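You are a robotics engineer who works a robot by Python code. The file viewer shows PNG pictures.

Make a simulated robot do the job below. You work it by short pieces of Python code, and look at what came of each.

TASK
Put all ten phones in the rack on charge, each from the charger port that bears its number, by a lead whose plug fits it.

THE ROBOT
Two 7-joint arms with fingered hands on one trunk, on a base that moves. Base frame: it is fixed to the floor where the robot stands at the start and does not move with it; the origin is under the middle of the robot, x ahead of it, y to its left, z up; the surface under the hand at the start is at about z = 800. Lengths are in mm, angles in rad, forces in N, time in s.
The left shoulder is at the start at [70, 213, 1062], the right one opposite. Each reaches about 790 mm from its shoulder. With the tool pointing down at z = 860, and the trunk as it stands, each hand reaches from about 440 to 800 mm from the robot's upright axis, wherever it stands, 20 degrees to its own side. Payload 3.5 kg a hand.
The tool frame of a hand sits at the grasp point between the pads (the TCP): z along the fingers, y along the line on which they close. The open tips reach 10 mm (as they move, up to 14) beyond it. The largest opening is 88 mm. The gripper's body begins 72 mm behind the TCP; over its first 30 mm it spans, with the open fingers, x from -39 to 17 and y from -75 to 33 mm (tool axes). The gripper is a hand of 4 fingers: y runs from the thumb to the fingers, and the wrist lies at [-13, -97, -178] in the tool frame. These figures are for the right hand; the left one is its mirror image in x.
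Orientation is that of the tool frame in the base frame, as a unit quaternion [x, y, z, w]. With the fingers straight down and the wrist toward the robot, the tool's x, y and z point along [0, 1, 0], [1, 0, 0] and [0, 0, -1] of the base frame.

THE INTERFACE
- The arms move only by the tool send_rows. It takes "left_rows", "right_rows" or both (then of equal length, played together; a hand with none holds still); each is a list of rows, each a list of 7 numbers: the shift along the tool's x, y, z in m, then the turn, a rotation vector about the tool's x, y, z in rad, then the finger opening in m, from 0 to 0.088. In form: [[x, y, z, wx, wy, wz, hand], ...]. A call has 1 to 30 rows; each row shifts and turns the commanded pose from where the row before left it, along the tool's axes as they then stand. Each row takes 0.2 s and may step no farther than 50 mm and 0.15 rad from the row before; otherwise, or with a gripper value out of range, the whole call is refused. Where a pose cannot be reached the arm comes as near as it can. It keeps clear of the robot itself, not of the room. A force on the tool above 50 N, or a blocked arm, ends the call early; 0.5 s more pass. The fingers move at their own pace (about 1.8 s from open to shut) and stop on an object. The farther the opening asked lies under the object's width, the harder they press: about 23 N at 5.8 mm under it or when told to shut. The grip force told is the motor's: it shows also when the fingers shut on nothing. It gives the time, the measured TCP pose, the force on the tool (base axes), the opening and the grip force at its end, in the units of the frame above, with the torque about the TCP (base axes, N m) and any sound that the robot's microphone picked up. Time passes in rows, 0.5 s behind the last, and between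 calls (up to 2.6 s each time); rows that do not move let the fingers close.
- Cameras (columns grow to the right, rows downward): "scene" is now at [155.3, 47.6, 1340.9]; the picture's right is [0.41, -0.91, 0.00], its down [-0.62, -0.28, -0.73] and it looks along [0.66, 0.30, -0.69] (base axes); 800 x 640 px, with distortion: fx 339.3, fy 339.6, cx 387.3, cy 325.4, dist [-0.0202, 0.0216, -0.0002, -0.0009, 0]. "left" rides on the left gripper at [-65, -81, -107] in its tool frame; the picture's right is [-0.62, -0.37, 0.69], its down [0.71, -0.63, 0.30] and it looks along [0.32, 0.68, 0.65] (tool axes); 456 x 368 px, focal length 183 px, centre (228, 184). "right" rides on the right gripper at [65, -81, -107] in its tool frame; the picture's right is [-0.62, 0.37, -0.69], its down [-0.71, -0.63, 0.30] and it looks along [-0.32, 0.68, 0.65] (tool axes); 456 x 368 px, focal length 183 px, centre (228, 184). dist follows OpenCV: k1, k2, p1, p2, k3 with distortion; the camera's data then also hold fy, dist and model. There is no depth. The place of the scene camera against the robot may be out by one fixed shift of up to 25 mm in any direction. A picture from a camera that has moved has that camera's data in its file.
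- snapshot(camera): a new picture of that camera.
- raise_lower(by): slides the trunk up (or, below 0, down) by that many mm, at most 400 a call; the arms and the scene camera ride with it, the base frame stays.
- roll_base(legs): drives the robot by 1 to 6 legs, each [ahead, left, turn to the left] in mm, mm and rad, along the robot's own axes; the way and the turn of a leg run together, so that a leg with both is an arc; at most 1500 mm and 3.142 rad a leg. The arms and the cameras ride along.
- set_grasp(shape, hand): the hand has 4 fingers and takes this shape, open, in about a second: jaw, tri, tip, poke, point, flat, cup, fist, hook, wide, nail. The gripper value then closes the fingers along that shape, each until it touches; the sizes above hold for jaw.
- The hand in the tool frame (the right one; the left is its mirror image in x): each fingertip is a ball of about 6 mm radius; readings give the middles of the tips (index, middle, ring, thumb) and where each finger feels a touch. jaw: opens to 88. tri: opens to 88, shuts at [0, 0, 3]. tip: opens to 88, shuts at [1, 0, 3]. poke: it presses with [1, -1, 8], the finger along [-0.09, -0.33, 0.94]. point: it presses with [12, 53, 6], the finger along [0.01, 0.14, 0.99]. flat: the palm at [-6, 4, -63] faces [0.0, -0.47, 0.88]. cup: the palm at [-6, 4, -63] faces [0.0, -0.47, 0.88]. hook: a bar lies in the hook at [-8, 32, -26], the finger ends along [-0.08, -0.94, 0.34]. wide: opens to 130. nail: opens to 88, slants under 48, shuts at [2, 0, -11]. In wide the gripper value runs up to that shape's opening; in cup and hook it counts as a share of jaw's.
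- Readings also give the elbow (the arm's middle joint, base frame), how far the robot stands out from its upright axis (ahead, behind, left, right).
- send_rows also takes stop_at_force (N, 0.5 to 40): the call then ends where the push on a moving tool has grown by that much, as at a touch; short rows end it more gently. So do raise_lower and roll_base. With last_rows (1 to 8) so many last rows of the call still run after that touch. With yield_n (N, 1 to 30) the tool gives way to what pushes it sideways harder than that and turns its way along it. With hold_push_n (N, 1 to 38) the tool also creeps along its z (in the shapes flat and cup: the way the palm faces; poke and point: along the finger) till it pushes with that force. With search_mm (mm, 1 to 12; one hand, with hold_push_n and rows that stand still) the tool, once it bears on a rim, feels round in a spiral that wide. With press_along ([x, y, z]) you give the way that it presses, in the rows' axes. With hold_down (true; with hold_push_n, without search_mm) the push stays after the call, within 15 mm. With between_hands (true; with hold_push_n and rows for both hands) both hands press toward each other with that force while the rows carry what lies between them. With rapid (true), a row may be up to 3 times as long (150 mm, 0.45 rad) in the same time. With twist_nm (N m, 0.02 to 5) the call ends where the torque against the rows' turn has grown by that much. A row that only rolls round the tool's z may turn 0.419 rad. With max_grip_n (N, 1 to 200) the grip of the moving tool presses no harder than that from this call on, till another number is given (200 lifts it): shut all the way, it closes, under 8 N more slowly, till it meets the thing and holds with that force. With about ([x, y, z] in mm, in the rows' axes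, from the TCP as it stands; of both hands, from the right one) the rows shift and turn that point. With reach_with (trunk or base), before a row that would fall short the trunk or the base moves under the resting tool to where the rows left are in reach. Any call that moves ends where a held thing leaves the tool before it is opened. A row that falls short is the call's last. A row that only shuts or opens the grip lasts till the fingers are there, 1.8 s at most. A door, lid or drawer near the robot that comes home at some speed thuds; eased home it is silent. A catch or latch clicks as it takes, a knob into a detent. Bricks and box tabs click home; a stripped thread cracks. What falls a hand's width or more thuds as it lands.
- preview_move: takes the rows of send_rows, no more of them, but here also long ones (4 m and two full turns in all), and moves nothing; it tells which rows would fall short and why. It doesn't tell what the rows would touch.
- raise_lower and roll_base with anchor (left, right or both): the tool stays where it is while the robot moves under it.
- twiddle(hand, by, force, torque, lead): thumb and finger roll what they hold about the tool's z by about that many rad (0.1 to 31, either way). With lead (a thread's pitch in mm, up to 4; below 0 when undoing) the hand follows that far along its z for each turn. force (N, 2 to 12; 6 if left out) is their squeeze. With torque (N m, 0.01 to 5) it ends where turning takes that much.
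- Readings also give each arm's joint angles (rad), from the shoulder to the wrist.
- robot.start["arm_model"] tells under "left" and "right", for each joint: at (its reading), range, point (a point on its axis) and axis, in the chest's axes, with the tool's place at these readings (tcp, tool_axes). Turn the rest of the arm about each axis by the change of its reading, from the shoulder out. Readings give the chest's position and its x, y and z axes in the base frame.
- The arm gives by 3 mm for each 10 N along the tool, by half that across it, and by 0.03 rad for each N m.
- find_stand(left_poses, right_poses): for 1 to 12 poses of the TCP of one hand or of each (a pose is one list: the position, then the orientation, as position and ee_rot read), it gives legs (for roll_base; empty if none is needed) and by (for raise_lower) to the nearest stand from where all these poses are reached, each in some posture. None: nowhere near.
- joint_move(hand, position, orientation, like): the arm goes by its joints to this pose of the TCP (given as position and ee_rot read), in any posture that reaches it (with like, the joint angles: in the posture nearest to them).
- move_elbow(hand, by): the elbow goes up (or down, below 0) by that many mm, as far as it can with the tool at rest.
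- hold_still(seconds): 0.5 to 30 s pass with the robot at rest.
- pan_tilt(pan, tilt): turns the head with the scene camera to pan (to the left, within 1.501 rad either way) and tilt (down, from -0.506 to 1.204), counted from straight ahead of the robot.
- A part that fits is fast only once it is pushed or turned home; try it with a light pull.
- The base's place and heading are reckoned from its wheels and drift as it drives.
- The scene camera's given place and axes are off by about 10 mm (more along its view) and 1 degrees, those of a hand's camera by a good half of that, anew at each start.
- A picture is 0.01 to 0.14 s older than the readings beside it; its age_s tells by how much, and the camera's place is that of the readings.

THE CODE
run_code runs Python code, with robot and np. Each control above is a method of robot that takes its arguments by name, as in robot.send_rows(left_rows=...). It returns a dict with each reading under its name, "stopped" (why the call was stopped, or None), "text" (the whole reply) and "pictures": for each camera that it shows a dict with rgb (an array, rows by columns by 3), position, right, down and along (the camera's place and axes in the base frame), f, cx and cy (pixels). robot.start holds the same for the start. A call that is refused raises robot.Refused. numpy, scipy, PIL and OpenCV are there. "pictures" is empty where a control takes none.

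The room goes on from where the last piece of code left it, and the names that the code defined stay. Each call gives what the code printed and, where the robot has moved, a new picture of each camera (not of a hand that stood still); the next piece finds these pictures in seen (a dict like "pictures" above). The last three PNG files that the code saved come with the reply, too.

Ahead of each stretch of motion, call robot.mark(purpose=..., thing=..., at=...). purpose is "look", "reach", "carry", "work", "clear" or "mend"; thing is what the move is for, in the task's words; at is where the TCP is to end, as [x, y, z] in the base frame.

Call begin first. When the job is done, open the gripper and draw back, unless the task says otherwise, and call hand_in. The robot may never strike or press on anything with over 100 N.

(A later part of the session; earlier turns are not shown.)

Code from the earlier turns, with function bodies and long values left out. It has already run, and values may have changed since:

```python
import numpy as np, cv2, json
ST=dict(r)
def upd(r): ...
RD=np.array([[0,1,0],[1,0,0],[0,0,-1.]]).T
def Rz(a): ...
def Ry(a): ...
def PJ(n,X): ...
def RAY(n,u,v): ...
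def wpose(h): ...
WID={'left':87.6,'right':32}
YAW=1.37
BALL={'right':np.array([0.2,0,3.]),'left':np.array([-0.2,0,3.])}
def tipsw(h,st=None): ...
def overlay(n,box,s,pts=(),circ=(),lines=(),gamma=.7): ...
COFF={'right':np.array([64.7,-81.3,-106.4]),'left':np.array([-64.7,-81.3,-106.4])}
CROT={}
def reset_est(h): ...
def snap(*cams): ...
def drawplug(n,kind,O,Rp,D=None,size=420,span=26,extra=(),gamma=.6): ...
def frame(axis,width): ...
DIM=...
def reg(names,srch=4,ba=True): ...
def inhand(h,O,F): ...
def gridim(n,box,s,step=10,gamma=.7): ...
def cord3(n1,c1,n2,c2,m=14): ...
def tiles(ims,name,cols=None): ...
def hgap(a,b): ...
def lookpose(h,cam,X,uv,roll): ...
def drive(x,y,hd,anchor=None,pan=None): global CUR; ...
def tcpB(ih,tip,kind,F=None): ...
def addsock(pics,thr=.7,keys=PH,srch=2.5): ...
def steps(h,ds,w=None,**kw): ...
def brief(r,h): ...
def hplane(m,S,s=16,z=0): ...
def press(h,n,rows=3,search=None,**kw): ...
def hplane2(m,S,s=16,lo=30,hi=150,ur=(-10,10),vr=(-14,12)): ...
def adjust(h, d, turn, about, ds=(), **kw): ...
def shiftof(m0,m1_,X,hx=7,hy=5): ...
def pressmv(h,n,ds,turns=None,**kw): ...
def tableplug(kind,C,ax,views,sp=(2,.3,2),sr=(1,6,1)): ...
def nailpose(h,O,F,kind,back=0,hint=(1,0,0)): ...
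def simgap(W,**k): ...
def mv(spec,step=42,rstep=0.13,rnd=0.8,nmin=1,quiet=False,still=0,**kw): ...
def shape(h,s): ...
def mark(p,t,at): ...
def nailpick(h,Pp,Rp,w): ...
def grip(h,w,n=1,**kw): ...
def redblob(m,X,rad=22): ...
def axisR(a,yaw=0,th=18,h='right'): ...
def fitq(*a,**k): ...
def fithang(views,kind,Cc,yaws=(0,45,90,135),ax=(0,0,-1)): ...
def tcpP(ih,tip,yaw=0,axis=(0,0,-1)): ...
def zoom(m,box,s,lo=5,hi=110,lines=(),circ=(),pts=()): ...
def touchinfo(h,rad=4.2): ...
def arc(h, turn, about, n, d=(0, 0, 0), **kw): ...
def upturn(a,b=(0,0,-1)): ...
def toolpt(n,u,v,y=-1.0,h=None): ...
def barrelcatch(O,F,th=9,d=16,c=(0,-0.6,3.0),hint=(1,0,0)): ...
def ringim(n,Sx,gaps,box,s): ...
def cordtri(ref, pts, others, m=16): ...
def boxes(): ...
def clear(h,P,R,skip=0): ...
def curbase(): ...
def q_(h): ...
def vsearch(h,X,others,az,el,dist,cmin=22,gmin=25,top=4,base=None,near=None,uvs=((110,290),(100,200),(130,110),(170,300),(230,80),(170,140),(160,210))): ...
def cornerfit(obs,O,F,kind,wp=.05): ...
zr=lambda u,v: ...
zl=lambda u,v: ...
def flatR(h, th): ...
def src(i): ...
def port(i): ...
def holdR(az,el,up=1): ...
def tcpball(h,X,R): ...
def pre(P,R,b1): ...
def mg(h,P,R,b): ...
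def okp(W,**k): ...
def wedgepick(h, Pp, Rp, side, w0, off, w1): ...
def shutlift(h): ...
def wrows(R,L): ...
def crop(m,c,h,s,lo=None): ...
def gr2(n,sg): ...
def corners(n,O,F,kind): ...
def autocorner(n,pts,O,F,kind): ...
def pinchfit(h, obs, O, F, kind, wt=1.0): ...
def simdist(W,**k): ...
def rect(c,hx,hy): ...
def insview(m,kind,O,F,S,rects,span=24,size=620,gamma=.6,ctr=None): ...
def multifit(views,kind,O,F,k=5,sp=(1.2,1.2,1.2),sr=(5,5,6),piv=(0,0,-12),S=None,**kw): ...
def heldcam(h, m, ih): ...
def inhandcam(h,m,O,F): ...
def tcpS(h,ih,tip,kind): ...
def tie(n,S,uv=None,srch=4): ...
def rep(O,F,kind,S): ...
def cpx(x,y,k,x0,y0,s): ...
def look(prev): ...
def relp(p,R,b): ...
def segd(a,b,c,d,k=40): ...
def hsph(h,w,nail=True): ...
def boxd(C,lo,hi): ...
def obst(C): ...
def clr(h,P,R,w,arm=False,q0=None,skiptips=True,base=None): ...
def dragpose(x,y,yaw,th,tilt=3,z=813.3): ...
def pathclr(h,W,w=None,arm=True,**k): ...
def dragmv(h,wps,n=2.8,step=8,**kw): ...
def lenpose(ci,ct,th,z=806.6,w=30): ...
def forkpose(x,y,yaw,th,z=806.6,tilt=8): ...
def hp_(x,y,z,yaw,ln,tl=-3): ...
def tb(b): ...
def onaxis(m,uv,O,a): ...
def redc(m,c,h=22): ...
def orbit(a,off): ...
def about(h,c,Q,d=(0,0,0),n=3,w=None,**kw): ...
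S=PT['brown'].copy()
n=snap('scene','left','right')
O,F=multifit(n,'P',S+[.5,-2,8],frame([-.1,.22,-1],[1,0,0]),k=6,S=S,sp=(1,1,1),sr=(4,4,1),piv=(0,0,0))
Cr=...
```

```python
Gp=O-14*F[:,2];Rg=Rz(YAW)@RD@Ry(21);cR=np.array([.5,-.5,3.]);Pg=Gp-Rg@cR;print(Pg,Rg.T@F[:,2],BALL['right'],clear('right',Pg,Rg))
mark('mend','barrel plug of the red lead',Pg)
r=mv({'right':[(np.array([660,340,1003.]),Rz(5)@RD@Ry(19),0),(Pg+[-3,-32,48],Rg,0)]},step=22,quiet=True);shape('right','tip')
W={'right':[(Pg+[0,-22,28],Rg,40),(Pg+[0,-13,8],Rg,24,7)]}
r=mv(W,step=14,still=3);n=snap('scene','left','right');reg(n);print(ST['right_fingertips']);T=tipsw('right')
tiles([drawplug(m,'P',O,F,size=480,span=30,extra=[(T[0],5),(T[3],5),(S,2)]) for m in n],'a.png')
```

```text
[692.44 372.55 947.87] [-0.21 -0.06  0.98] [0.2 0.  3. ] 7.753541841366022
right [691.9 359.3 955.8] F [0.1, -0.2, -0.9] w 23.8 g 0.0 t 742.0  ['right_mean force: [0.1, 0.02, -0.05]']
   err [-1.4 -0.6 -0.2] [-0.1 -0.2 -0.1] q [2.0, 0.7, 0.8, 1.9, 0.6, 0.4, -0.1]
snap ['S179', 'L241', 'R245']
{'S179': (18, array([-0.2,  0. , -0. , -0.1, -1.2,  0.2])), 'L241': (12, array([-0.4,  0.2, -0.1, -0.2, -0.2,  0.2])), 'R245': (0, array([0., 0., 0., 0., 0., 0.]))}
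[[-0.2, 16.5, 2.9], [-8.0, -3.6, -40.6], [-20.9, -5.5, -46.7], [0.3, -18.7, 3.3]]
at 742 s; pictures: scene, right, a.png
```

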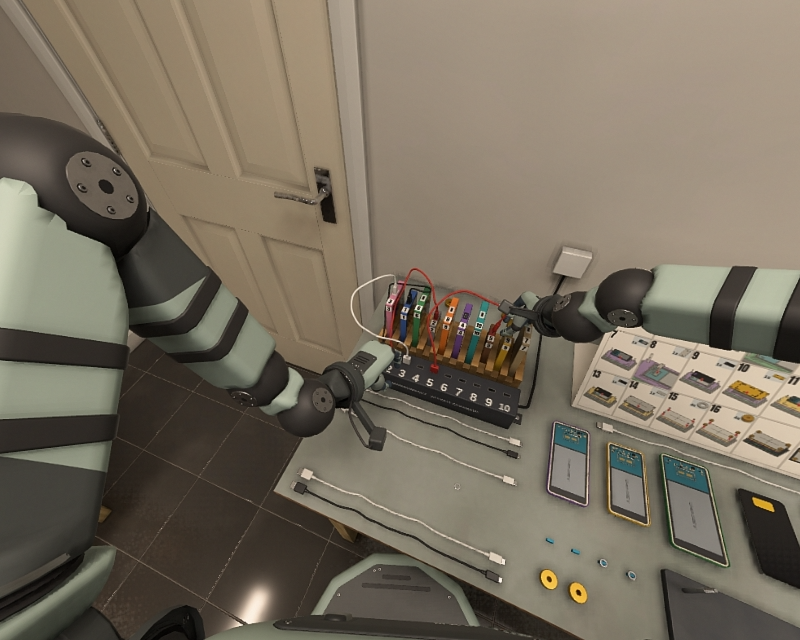

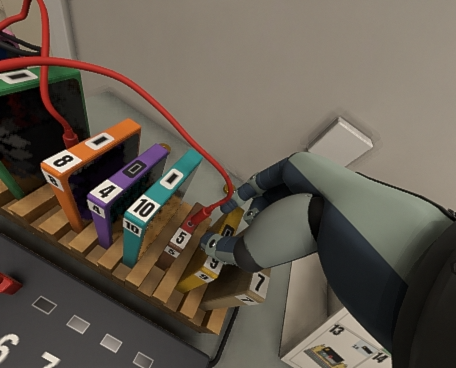

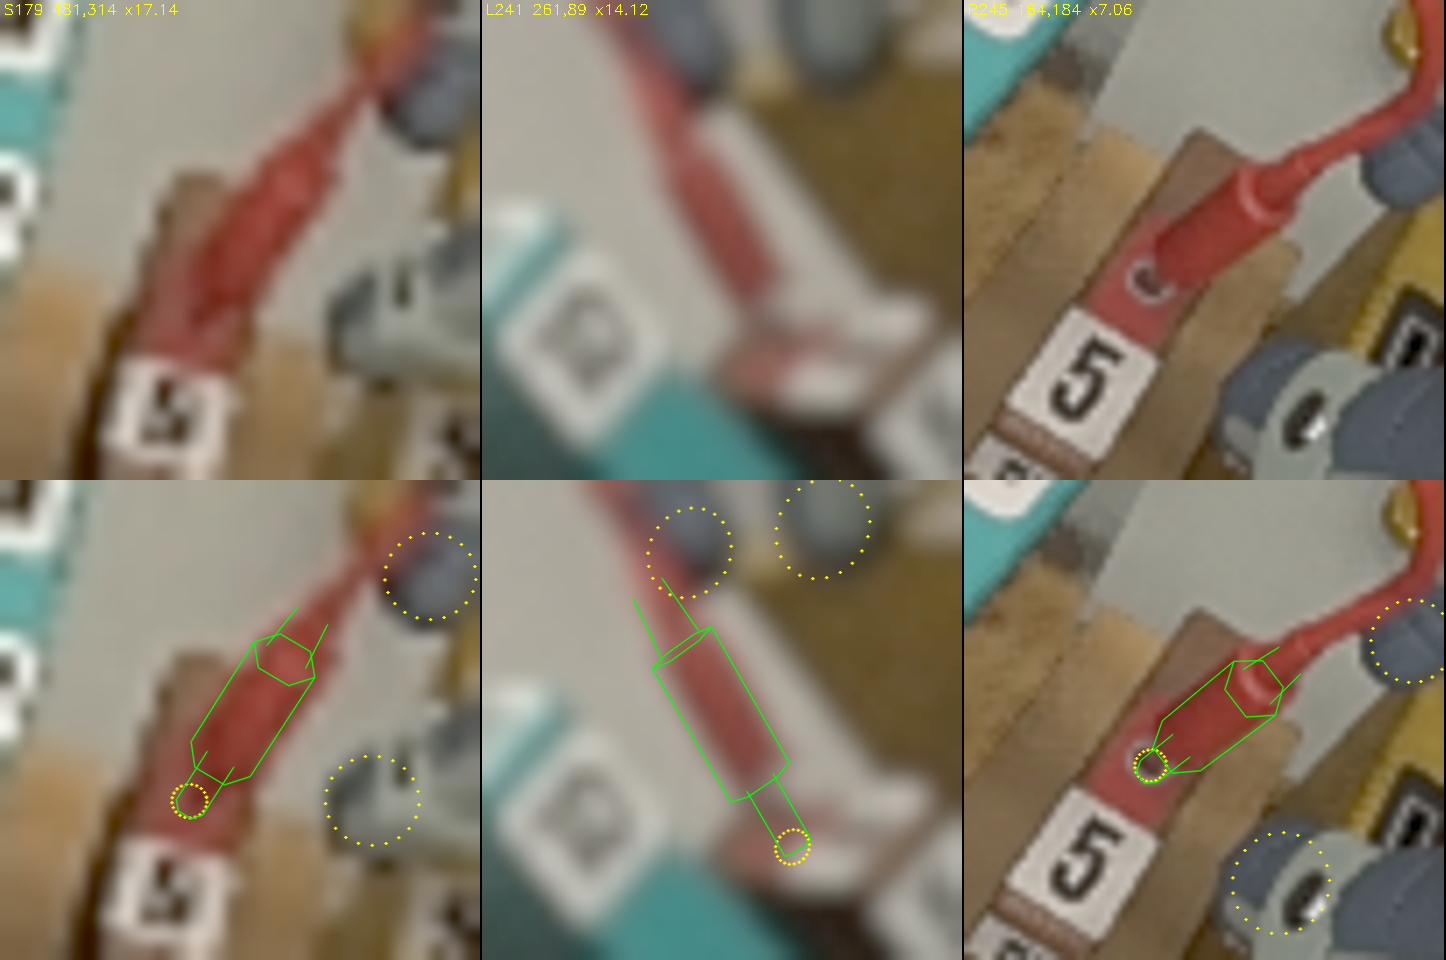

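```python
DIM['P'].update(L=19.6,W=8.2,T=8.2)
O,F=multifit([n[0],n[2],n[1]],'P',O,F,k=4,S=S,sp=(.8,.8,.8),sr=(3,3,1),piv=(0,0,0));Gp=O-14*F[:,2];print(Gp-S)
Pg=Gp-Rg@cR
r=mv({'right':[(Pg+[0,-5,1.5],Rg,22),(Pg+[0,-.5,.3],Rg,19,3)]},step=5,still=2);n=snap('scene','left','right');reg(n);print(ST['right_fingertips']);T=tipsw('right')
O,F=multifit([n[0],n[2],n[1]],'P',O,F,k=4,S=S,sp=(.8,.8,.8),sr=(3,3,1),piv=(0,0,0));ih=inhand('right',O,F);print(ih[0]-14*ih[1][:,2])
tiles([drawplug(m,'P',O,F,size=480,span=24,extra=[(T[0],5),(T[3],5),(S,2)]) for m in n],'a.png')
```

```text
131.7 tip [-0.6  0.3  0.6] tilt [-6.  10.4] yaw 0.4
131.2 tip [-0.4  0.3  0.3] tilt [-5.7 10.3] yaw 0.1
130.3 tip [-0.3  0.4 -0.2] tilt [-6.4 10.5] yaw 0.2
130.2 tip [-0.1  0.3  0. ] tilt [-5.3 10.3] yaw -0.3
[ 1.83 -3.87 23.39]
right [693. 372. 949.] F [-0.2, -0.1, 0.0] w 19.5 g 0.1 t 743.5  ['right_mean force: [-0.04, -0.32, -0.14]']
   err [-1.6 -0.1  0.4] [-0.4  0.2 -0.1] q [2.0, 0.7, 0.8, 1.8, 0.6, 0.4, -0.1]
snap ['S180', 'L242', 'R246']
{'S180': (18, array([-0.2, -0. , -0. , -0.2, -1.2,  0.2])), 'L242': (12, array([-0.4,  0.3, -0.2, -0.2, -0.2,  0.3])), 'R246': (0, array([0., 0., 0., 0., 0., 0.]))}
[[0.3, 15.8, 3.6], [-8.0, -3.6, -40.6], [-20.9, -5.5, -46.7], [-0.1, -16.1, 2.1]]
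78.1 tip [-0.6  0.   0.4] tilt [-5.3  9.6] yaw 0.3
75.6 tip [-1.5  0.1  0.7] tilt [-11.4  11.7] yaw 1.7
75.5 tip [ 0.  -0.2 -0. ] tilt [-4.2  9.1] yaw 0.9
74.6 tip [-0.1  0.   0.4] tilt [-4.9  9.9] yaw 1.3
in hand right [-2.03 -1.55 17.39] axis [-0.19 -0.09  0.98] width [-0.03  1.    0.08]
[ 0.65 -0.34  3.7 ]
at 744 s; pictures: scene, right, a.png
```

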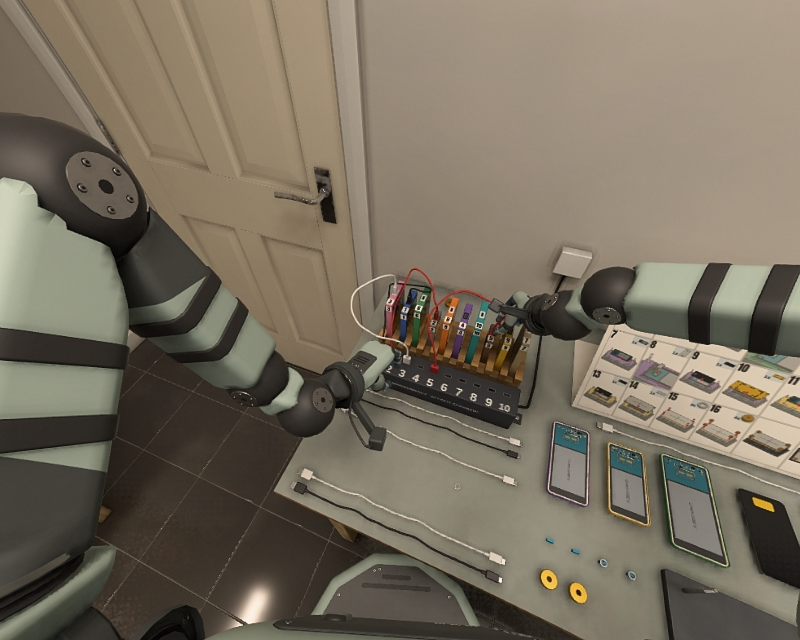

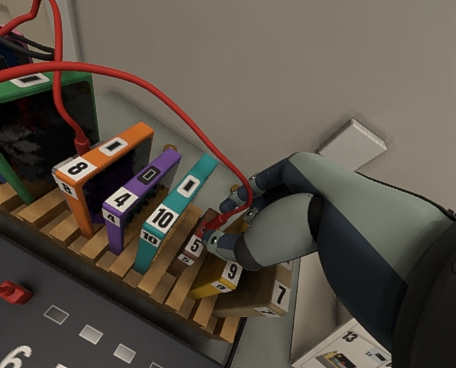

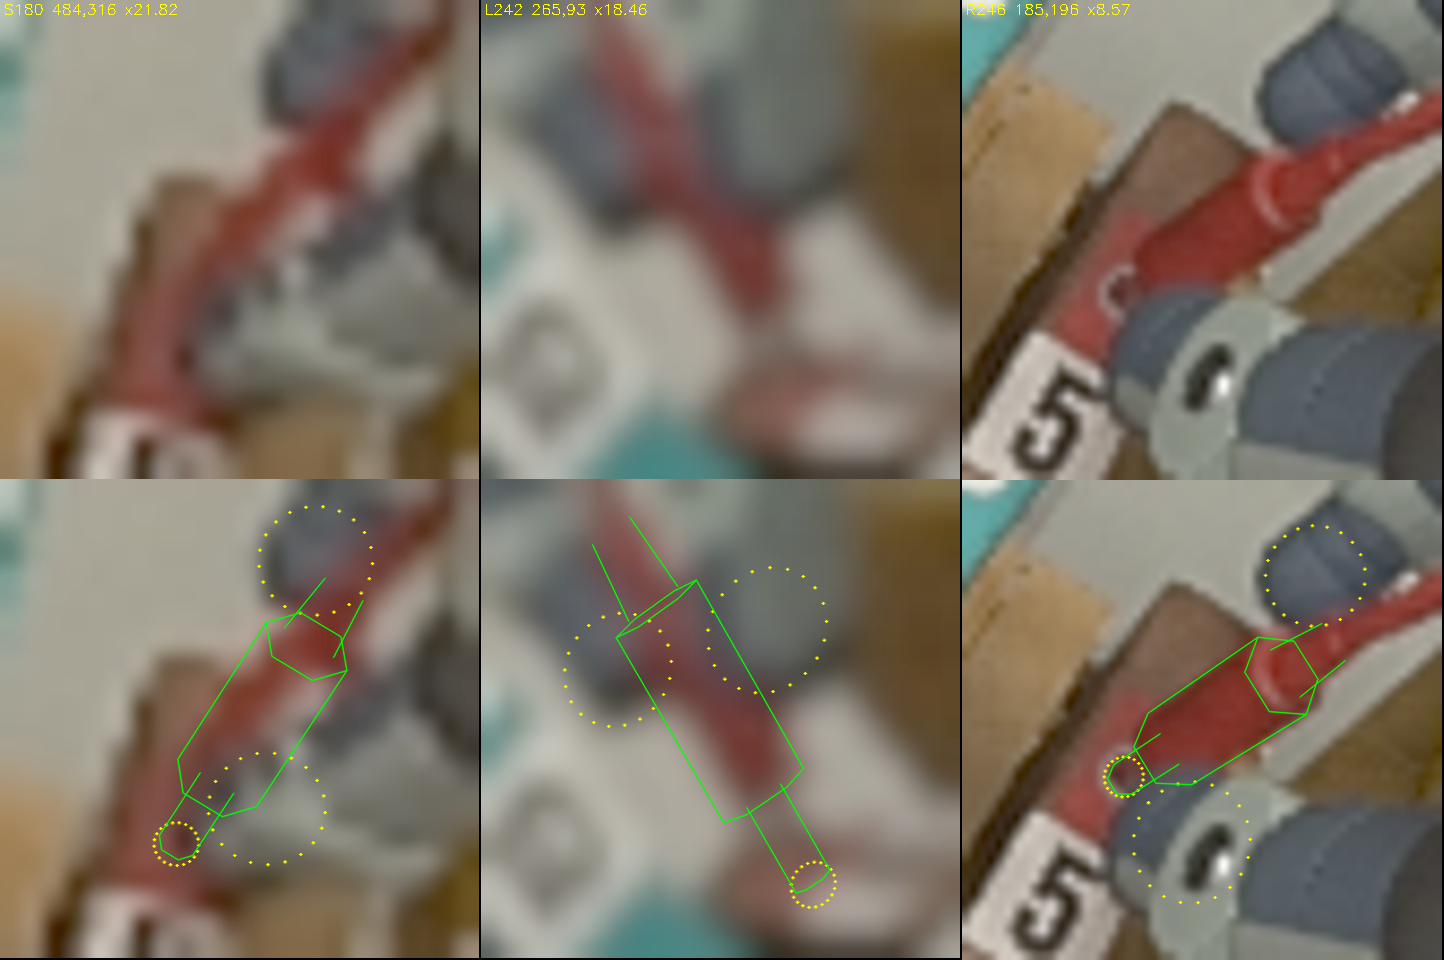

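```python
r=grip('right',0,3,max_grip_n=7.5)
n=look(n);T=tipsw('right')
O,F=multifit([n[0],n[2],n[1]],'P',O,F,k=4,S=S,sp=(.8,.8,.8),sr=(3,3,1),piv=(0,0,0));ih=inhand('right',O,F);print(ih[0]-14*ih[1][:,2],T[[0,3]].mean(0)-S)
tiles([drawplug(m,'P',O,F,size=480,span=24,extra=[(T[0],5),(T[3],5),(S,2)]) for m in n],'a.png')
```

```text
right [693.  372.1 949.1] F [0.3, -0.6, 0.6] w 2.5 g 6.7 t 745.4  ['right_mean force: [0.14, -0.01, 0.27]', 'right_touch: [[1.2, 3.3, 4.0], -, -, [-1.5, -5.0, 3.0]]']
   tips [[1.7, 5.5, 4.6], [-6.6, -3.2, -47.0], [-20.5, -5.4, -51.8], [0.4, -9.2, 1.9]]
snap ['S181', 'L243', 'R247']
{'S181': (18, array([0., 0., 0., 0., 0., 0.])), 'L243': (12, array([0., 0., 0., 0., 0., 0.])), 'R247': (0, array([0., 0., 0., 0., 0., 0.]))}
42.2 tip [-0.5 -0.9  0.7] tilt [-1.5 11.6] yaw -0.1
39.2 tip [-0.4 -0.6  0.7] tilt [-3.4 12.8] yaw -0.0
37.3 tip [-0.7 -0.2  1.8] tilt [-2.8 14.6] yaw 0.7
37.3 tip [-0.2 -0.8  0.7] tilt [-2.1 11.8] yaw 0.2
in hand right [-3.08 -2.19 16.72] axis [-0.16 -0.02  0.99] width [-0.01  1.    0.02]
[-0.86 -1.91  2.9 ] [ 0.07 -3.69 23.87]
at 745 s; pictures: scene, right, a.png
```

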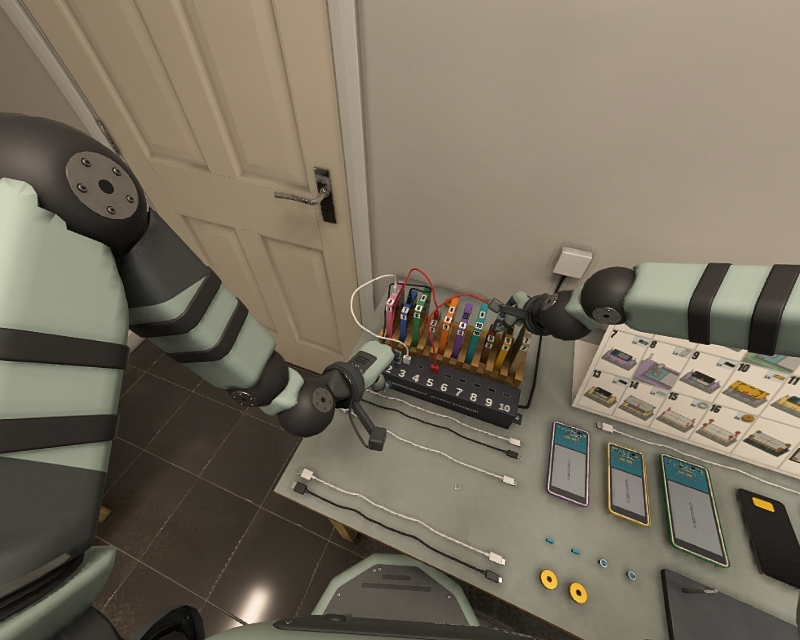

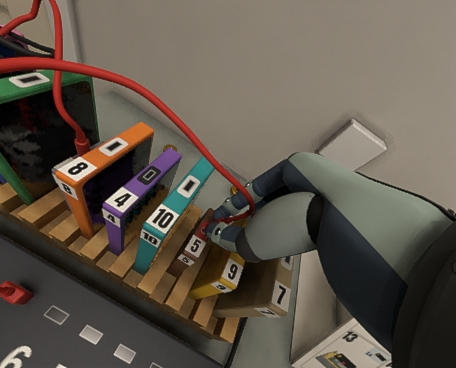

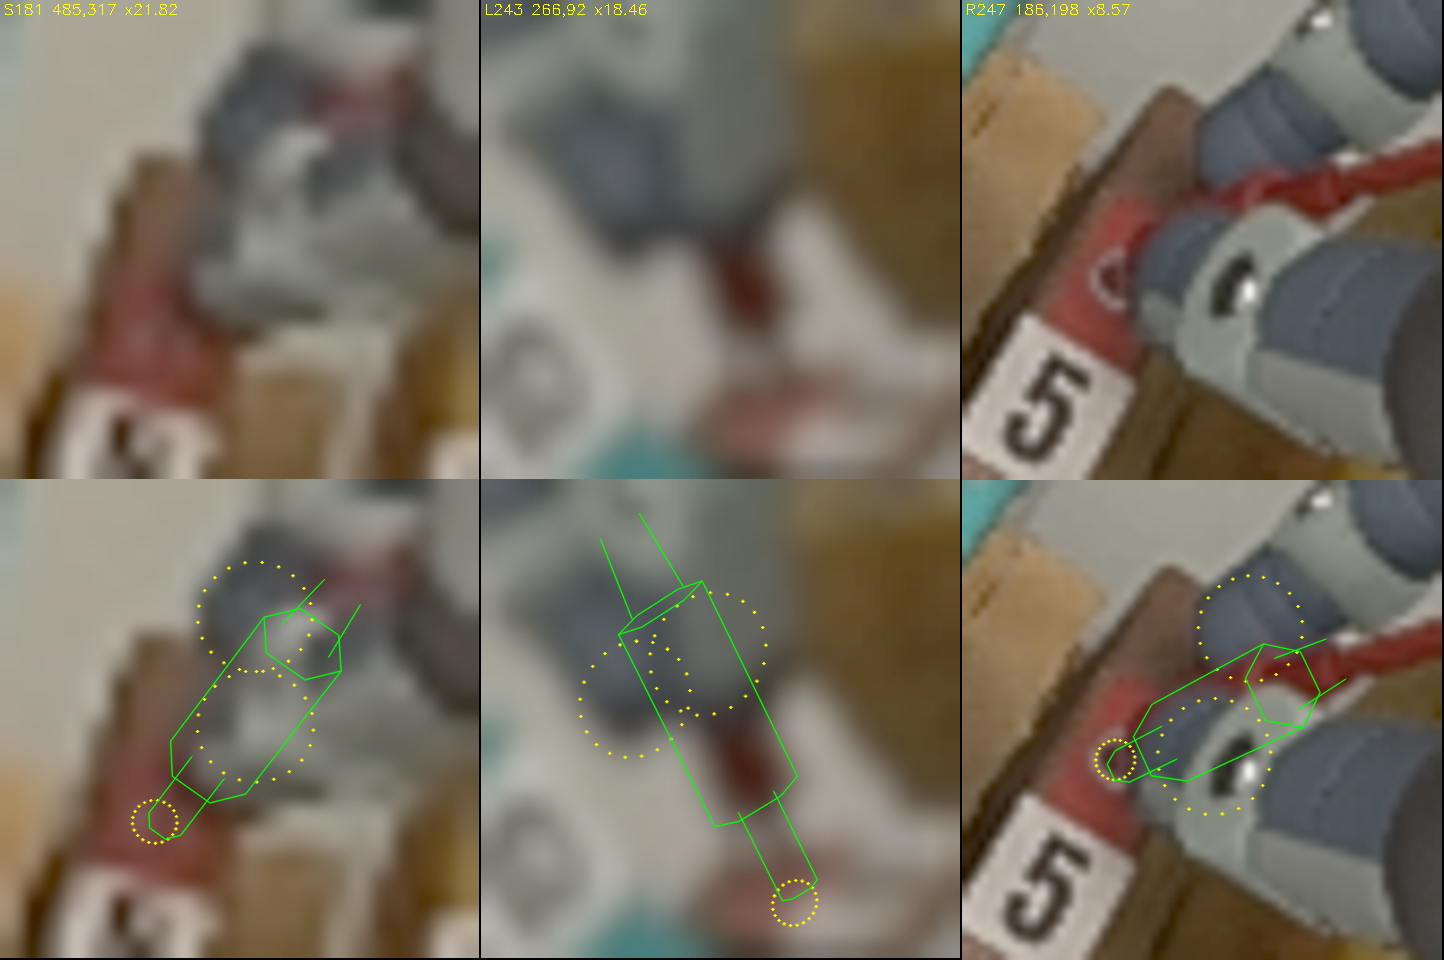

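```python
R=wpose('right')[1]
r=upd(robot.send_rows(right_rows=wrows(R,[((0,0,0),11),(R@[-1.1,.6,0],11),((0,0,0),11)])));WID['right']=11;reset_est('right')
n=look(n);T=tipsw('right');print(ST['right_fingertips'])
O,F=multifit([n[0],n[2],n[1]],'P',O+[0,.3,0],frame([-.08,.17,-1],[1,0,0]),k=4,S=S,sp=(.8,.8,.8),sr=(3,3,1),piv=(0,0,0));ih=inhand('right',O,F);print(ih[0]-14*ih[1][:,2],T[[0,3]].mean(0)-S)
tiles([drawplug(m,'P',O,F,size=480,span=24,extra=[(T[0],5),(T[3],5),(S,2)]) for m in n],'a.png')
```

```text
snap ['S182', 'L244', 'R248']
{'S182': (18, array([0., 0., 0., 0., 0., 0.])), 'L244': (12, array([0., 0., 0., 0., 0., 0.])), 'R248': (0, array([0., 0., 0., 0., 0., 0.]))}
[[-0.1, 11.5, 3.3], [-6.9, -3.4, -40.1], [-21.6, -6.2, -47.1], [0.0, -12.4, 1.9]]
62.0 tip [-0.6 -0.4  1.2] tilt [-4.3 12.1] yaw -0.5
61.8 tip [-0.7 -0.6  1.1] tilt [-4.6 11.6] yaw -0.6
61.5 tip [-0.8 -0.6  1.5] tilt [-3.8 11.4] yaw -0.6
61.3 tip [-0.7 -0.6  1. ] tilt [-4.3 11.6] yaw -1.3
in hand right [-1.68 -1.26 17.4 ] axis [-0.14 -0.06  0.99] width [-0.03  1.    0.06]
[ 0.35 -0.36  3.57] [ 1.1  -6.1  24.66]
at 747 s; pictures: scene, right, a.png
```

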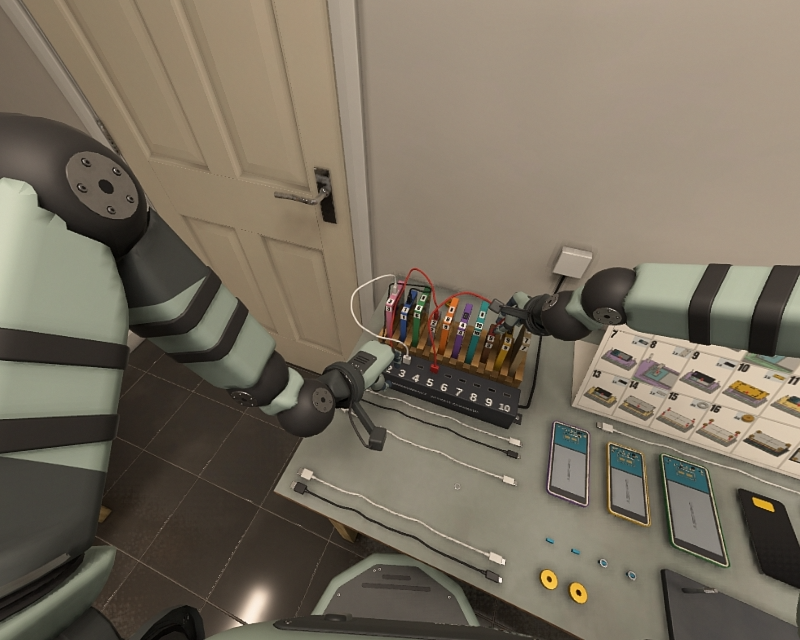

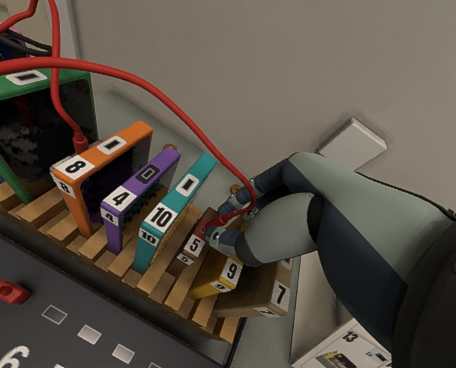

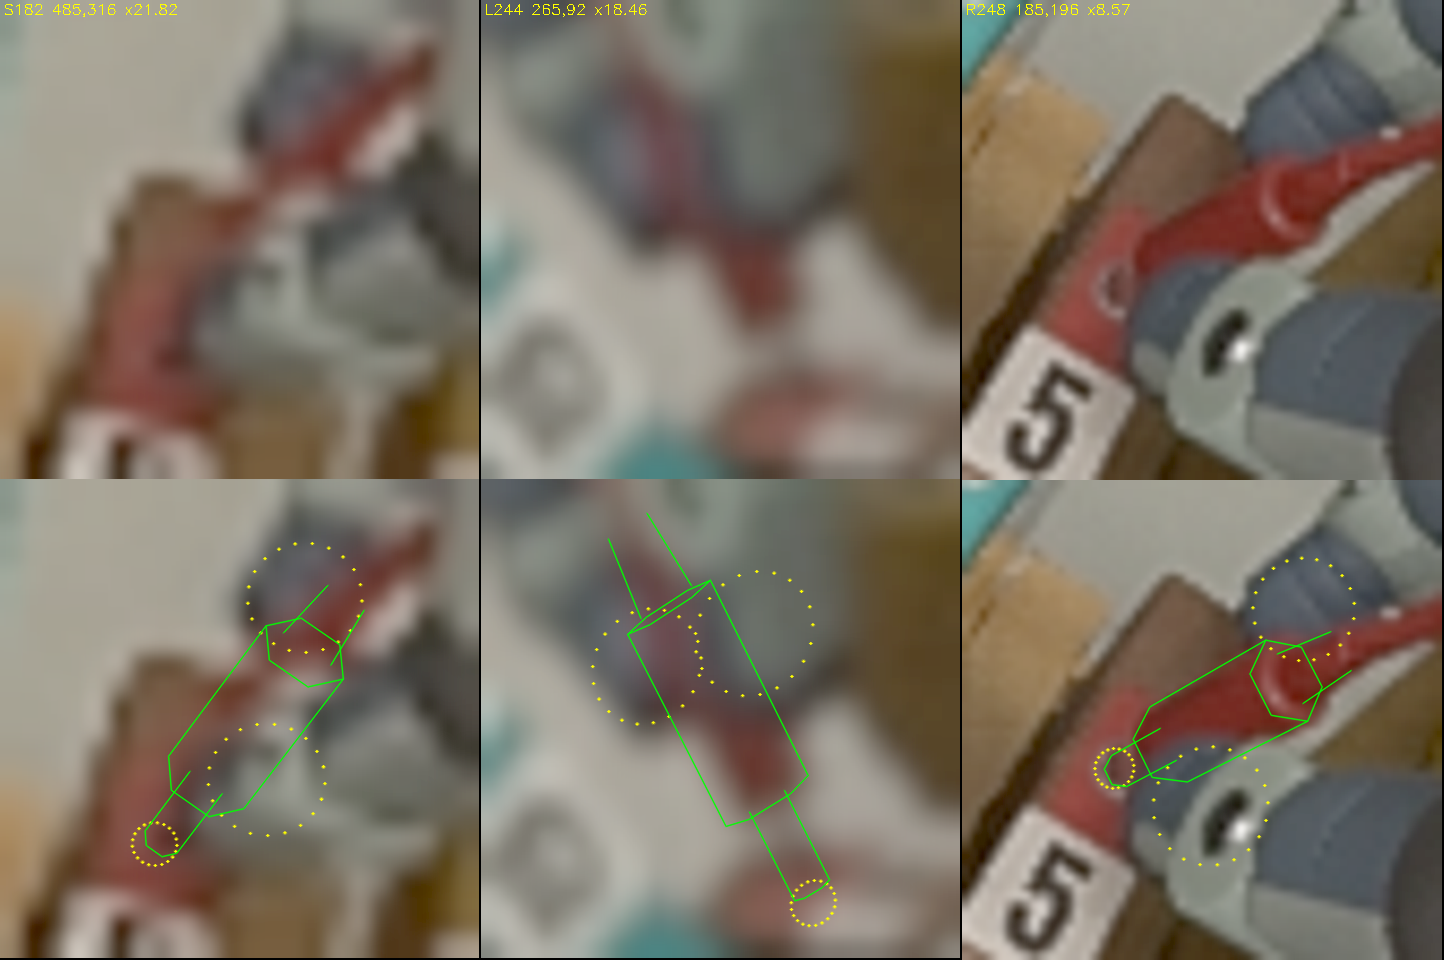

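```python
def raytool(h,m,uv,ax,val):
    d=CROT[h]@np.array([(uv[0]-228)/183,(uv[1]-184)/183,1.]);o=COFF[h];return o+d*(val-o[ax])/d[ax]
print([raytool('right',0,uv,2,-2.2).round(1) for uv in((222.9,217.8),(224,221.9),(224.1,219))])
P,R=wpose('right');a=F[:,2]
r=steps('right',[-a*5+R@[-.4,.3,0],-a*4.8+R@[-.3,.2,0],[0,0,0]],w=11)
n=look(n);T=tipsw('right');print(ST['right_fingertips'])
O,F=multifit([n[0],n[2],n[1]],'P',O,F,k=4,S=S,sp=(.8,.8,.8),sr=(3,3,1),piv=(0,0,0));ih=inhandcam('right',n[2],O,F);print(ih[0]-24.6*ih[1][:,2],T[[0,3]].mean(0)-S)
Pc,Rc=heldcam('right',n[2],(np.zeros(3),np.eye(3)))
tiles([drawplug(n[1],'P',O,F,size=400,span=28,extra=[(T[0],5),(T[3],5),(S,2)]),overlay(n[2],(190,198,240,244),16,gamma=.5,pts=[Pc+Rc@[.5,-1,3],Pc+Rc@[.5,-1,3]+5*a])],'a.png')
```

```text
[array([ 1.7, -1.9, -2.2]), array([-0.9, -3.8, -2.2]), array([ 0.2, -1.8, -2.2])]
right [694.5 367.8 958.2] F [-1.1, 0.7, -0.2] w 12.8 g 0.1 t 747.4  []
   moved [ 1.87 -3.12  8.5 ]
snap ['S183', 'L245', 'R249']
{'S183': (18, array([0., 0., 0., 0., 0., 0.])), 'L245': (12, array([0., 0., 0., 0., 0., 0.])), 'R249': (0, array([0., 0., 0., 0., 0., 0.]))}
[[-0.1, 11.5, 3.3], [-6.9, -3.4, -40.1], [-21.6, -6.2, -47.1], [0.0, -12.4, 1.9]]
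88.7 tip [-0.6 -0.6  0.4] tilt [-6.3 13.8] yaw -0.2
88.4 tip [-1.  -0.5  1.2] tilt [-5.5 13.7] yaw -0.2
88.3 tip [-1.6 -0.7  1.9] tilt [-6.5 13.5] yaw -0.3
87.3 tip [-1.2 -0.8  0.9] tilt [-5.6 12.8] yaw -0.7
[-0.14 -3.1   2.68] [ 3.15 -8.97 32.94]
at 747 s; pictures: scene, right, a.png
```

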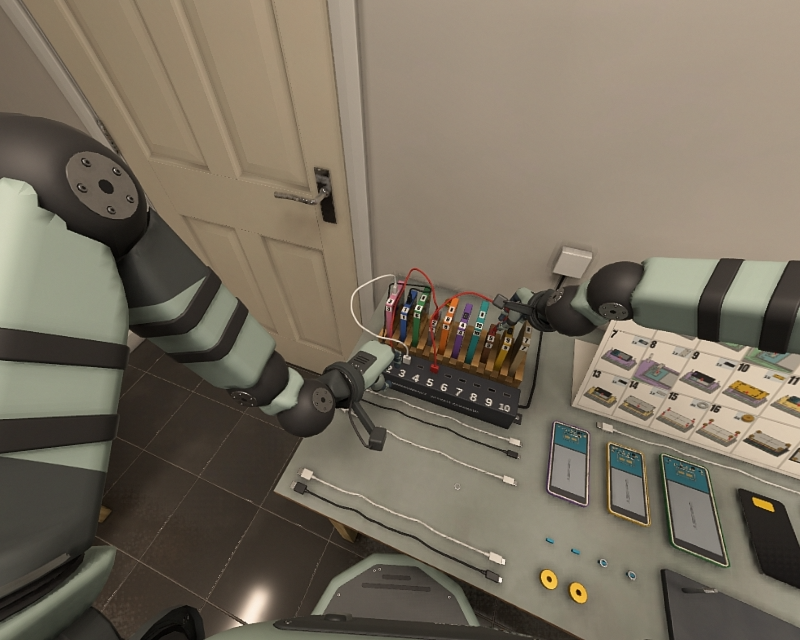

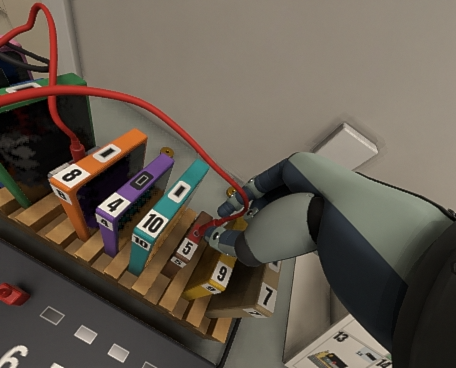

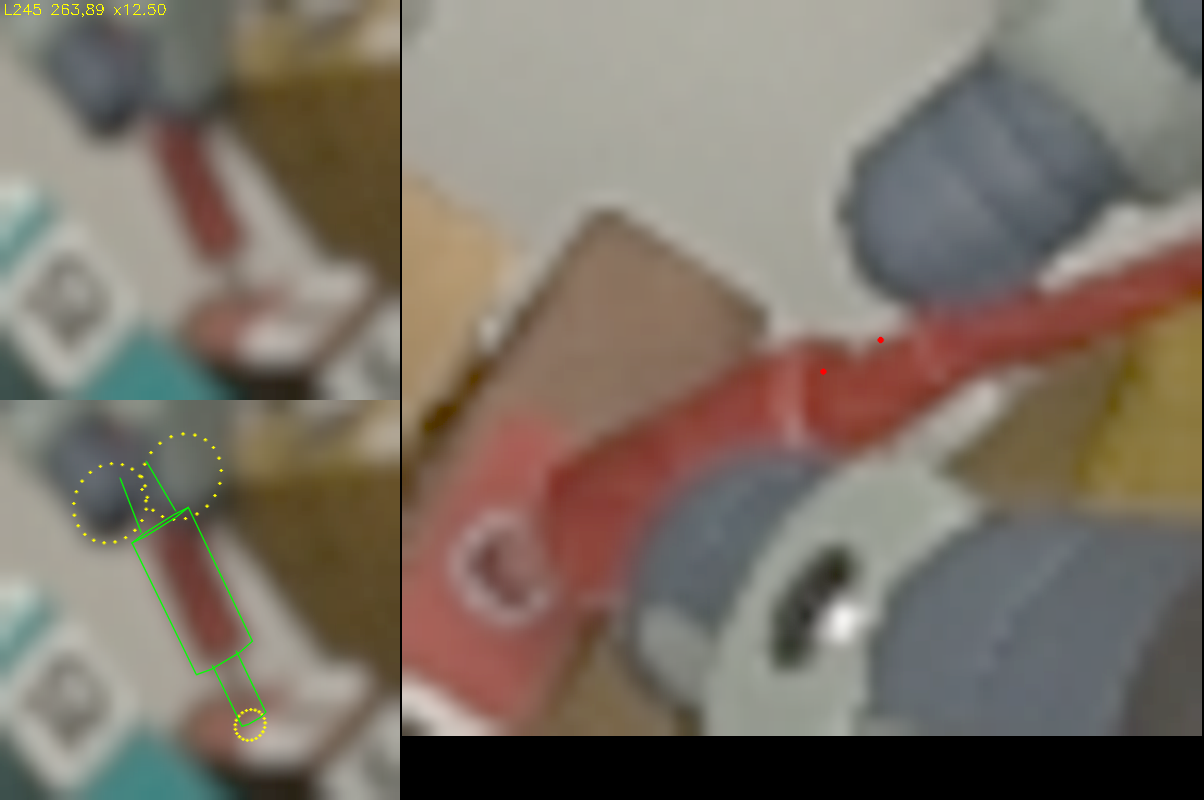

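```python
R=wpose('right')[1]
r=upd(robot.send_rows(right_rows=wrows(R,[(R@[-.3,-1.4,-.2],11),((0,0,0),8),((0,0,0),0),((0,0,0),0),((0,0,0),0)]),max_grip_n=5));WID['right']=0;reset_est('right');brief(r,'right')
n=look(n);T=tipsw('right');print(ST['right_fingertips'])
O,F=multifit([n[0],n[2],n[1]],'P',O,F,k=4,S=S,sp=(.8,.8,.8),sr=(3,3,1),piv=(0,0,0));ih=inhandcam('right',n[2],O,F);print(ih[0]-24.6*ih[1][:,2],T[[0,3]].mean(0)-S)
Pc,Rc=heldcam('right',n[2],(np.zeros(3),np.eye(3)));a=F[:,2]
tiles([drawplug(n[1],'P',O,F,size=400,span=28,extra=[(T[0],5),(T[3],5),(S,2)]),overlay(n[2],(190,198,240,244),16,gamma=.5,pts=[Pc+Rc@[.5,-1,3],Pc+Rc@[.5,-1,3]+5*a])],'a.png')
```

```text
right [693.  366.8 960. ] F [1.0, 0.4, 0.8] w 6.2 g 2.9 t 749.5  ['right_mean force: [0.38, -0.14, 0.12]', 'right_touch: [[-2.5, 2.0, 3.0], -, -, [-3.3, -2.0, 3.2]]']
snap ['S184', 'L246', 'R250']
{'S184': (18, array([0., 0., 0., 0., 0., 0.])), 'L246': (12, array([0., 0., 0., 0., 0., 0.])), 'R250': (0, array([0., 0., 0., 0., 0., 0.]))}
[[1.1, 6.1, 2.3], [-7.2, -3.3, -44.8], [-21.6, -4.6, -51.0], [0.3, -6.7, 2.1]]
66.0 tip [-1.5 -1.2 -0.2] tilt [-5.5 15.6] yaw -0.3
66.0 tip [-1.4 -1.   0.5] tilt [-4.3 16.7] yaw -1.0
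63.7 tip [-0.9 -0.8  0.4] tilt [-4.4 17.5] yaw -0.7
62.5 tip [-1.7 -1.1  0.9] tilt [-1.6 15.1] yaw -0.2
[-2.19 -2.64  4.56] [ 1.54 -8.83 35.19]
at 749 s; pictures: scene, right, a.png
```

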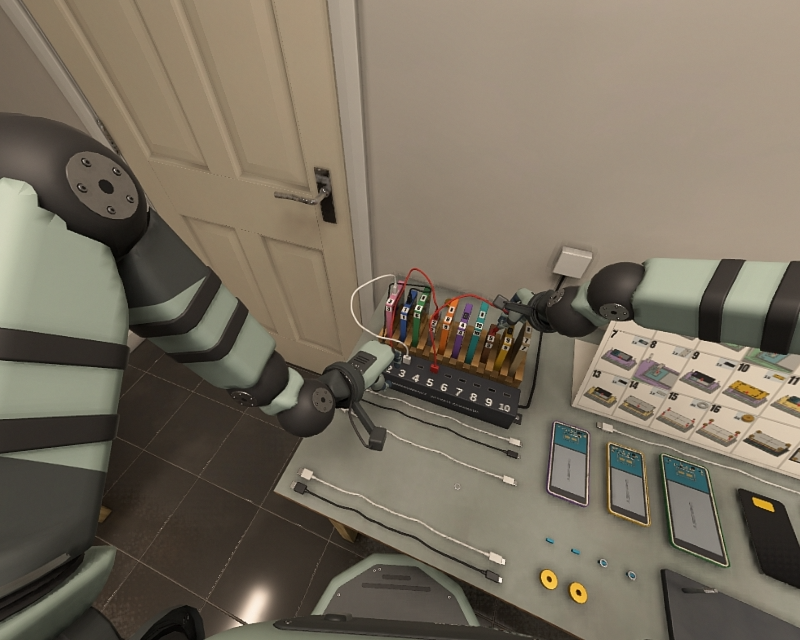

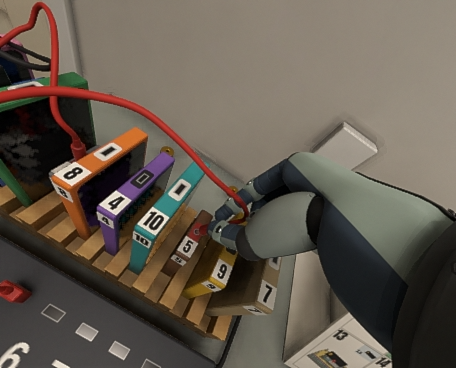

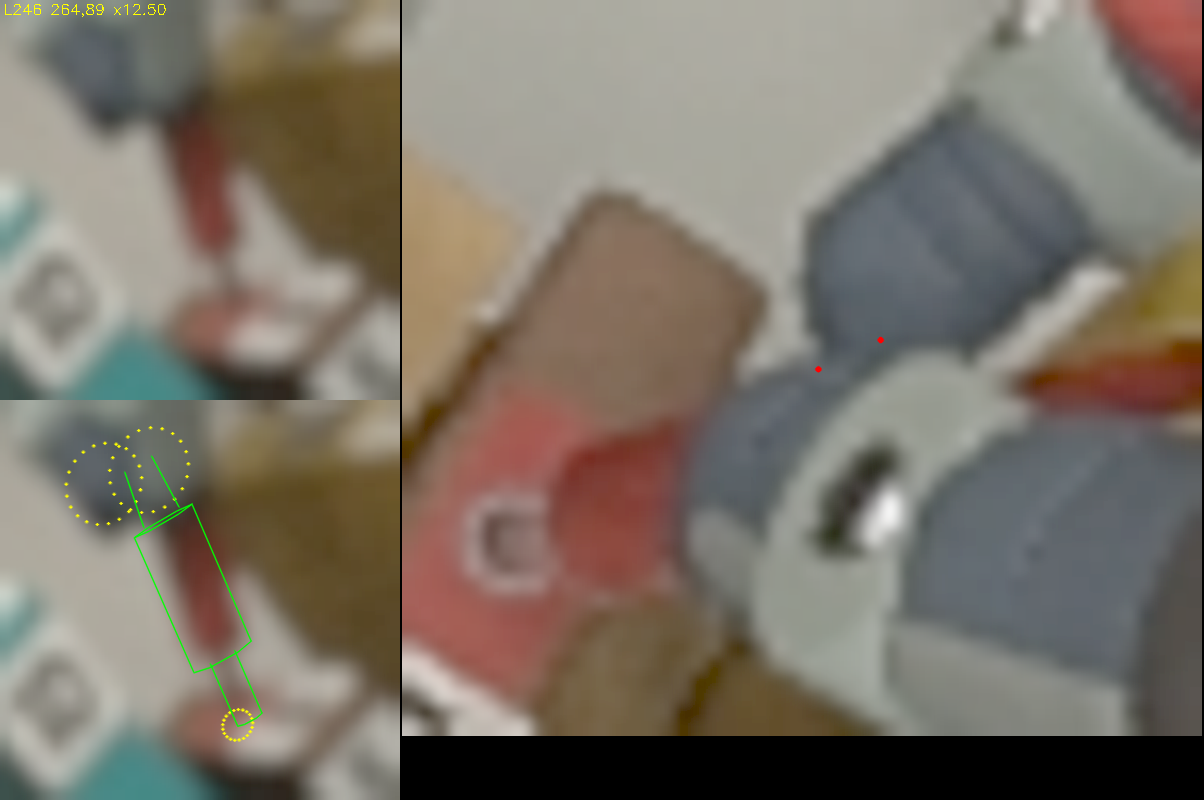

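```python
R=wpose('right')[1]
r=upd(robot.send_rows(right_rows=wrows(R,[(R@[-1.5,0,0],10),(R@[-2.9,0,1.2],10),(R@[0,0,1.],10),((0,0,0),10)])));WID['right']=10;reset_est('right');brief(r,'right')
n=look(n);T=tipsw('right');print(ST['right_fingertips'])
F=frame([-.07,.33,-1],[1,0,0]);O=S+[0,0,0]-9.3*F[:,2]
O,F=multifit([n[0],n[2],n[1]],'P',O,F,k=5,S=S,sp=(.8,.8,.8),sr=(3,3,1),piv=(0,0,0));ih=inhandcam('right',n[2],O,F);print(ih[0]-24.6*ih[1][:,2],T[[0,3]].mean(0)-S)
Pc,Rc=heldcam('right',n[2],(np.zeros(3),np.eye(3)));a=F[:,2]
tiles([drawplug(n[1],'P',O,F,size=370,span=28,extra=[(T[0],5),(T[3],5),(S,2)]),drawplug(n[0],'P',O,F,size=370,span=28,extra=[(T[0],5),(T[3],5),(S,2)]),overlay(n[2],(190,198,240,244),16,gamma=.5,pts=[Pc+Rc@[.2,-.4,3],Pc+Rc@[.2,-.4,3]+5*a])],'a.png')
```

```text
right [692.8 363.8 953.7] F [0.2, 0.2, 1.1] w 8.3 g 0.1 t 750.9  []
snap ['S185', 'L247', 'R251']
{'S185': (18, array([0., 0., 0., 0., 0., 0.])), 'L247': (12, array([0., 0., 0., 0., 0., 0.])), 'R251': (0, array([0., 0., 0., 0., 0., 0.]))}
[[0.3, 11.0, 3.6], [-8.1, -2.5, -38.6], [-20.6, -6.1, -46.9], [-0.5, -11.3, 2.9]]
74.4 tip [-0.3 -0.2 -1.6] tilt [-3.9 23.9] yaw -0.6
69.9 tip [-0.6 -0.2 -0.2] tilt [-1.8 22.8] yaw -0.9
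69.8 tip [-0.3 -0.4 -0.2] tilt [-1.4 22.6] yaw -0.7
67.2 tip [-1.  -0.1  0.2] tilt [-2.7 23.3] yaw -1.9
[-1.87 -2.82  2.52] [  2.04 -12.59  28.8 ]
at 751 s; pictures: scene, right, a.png
```

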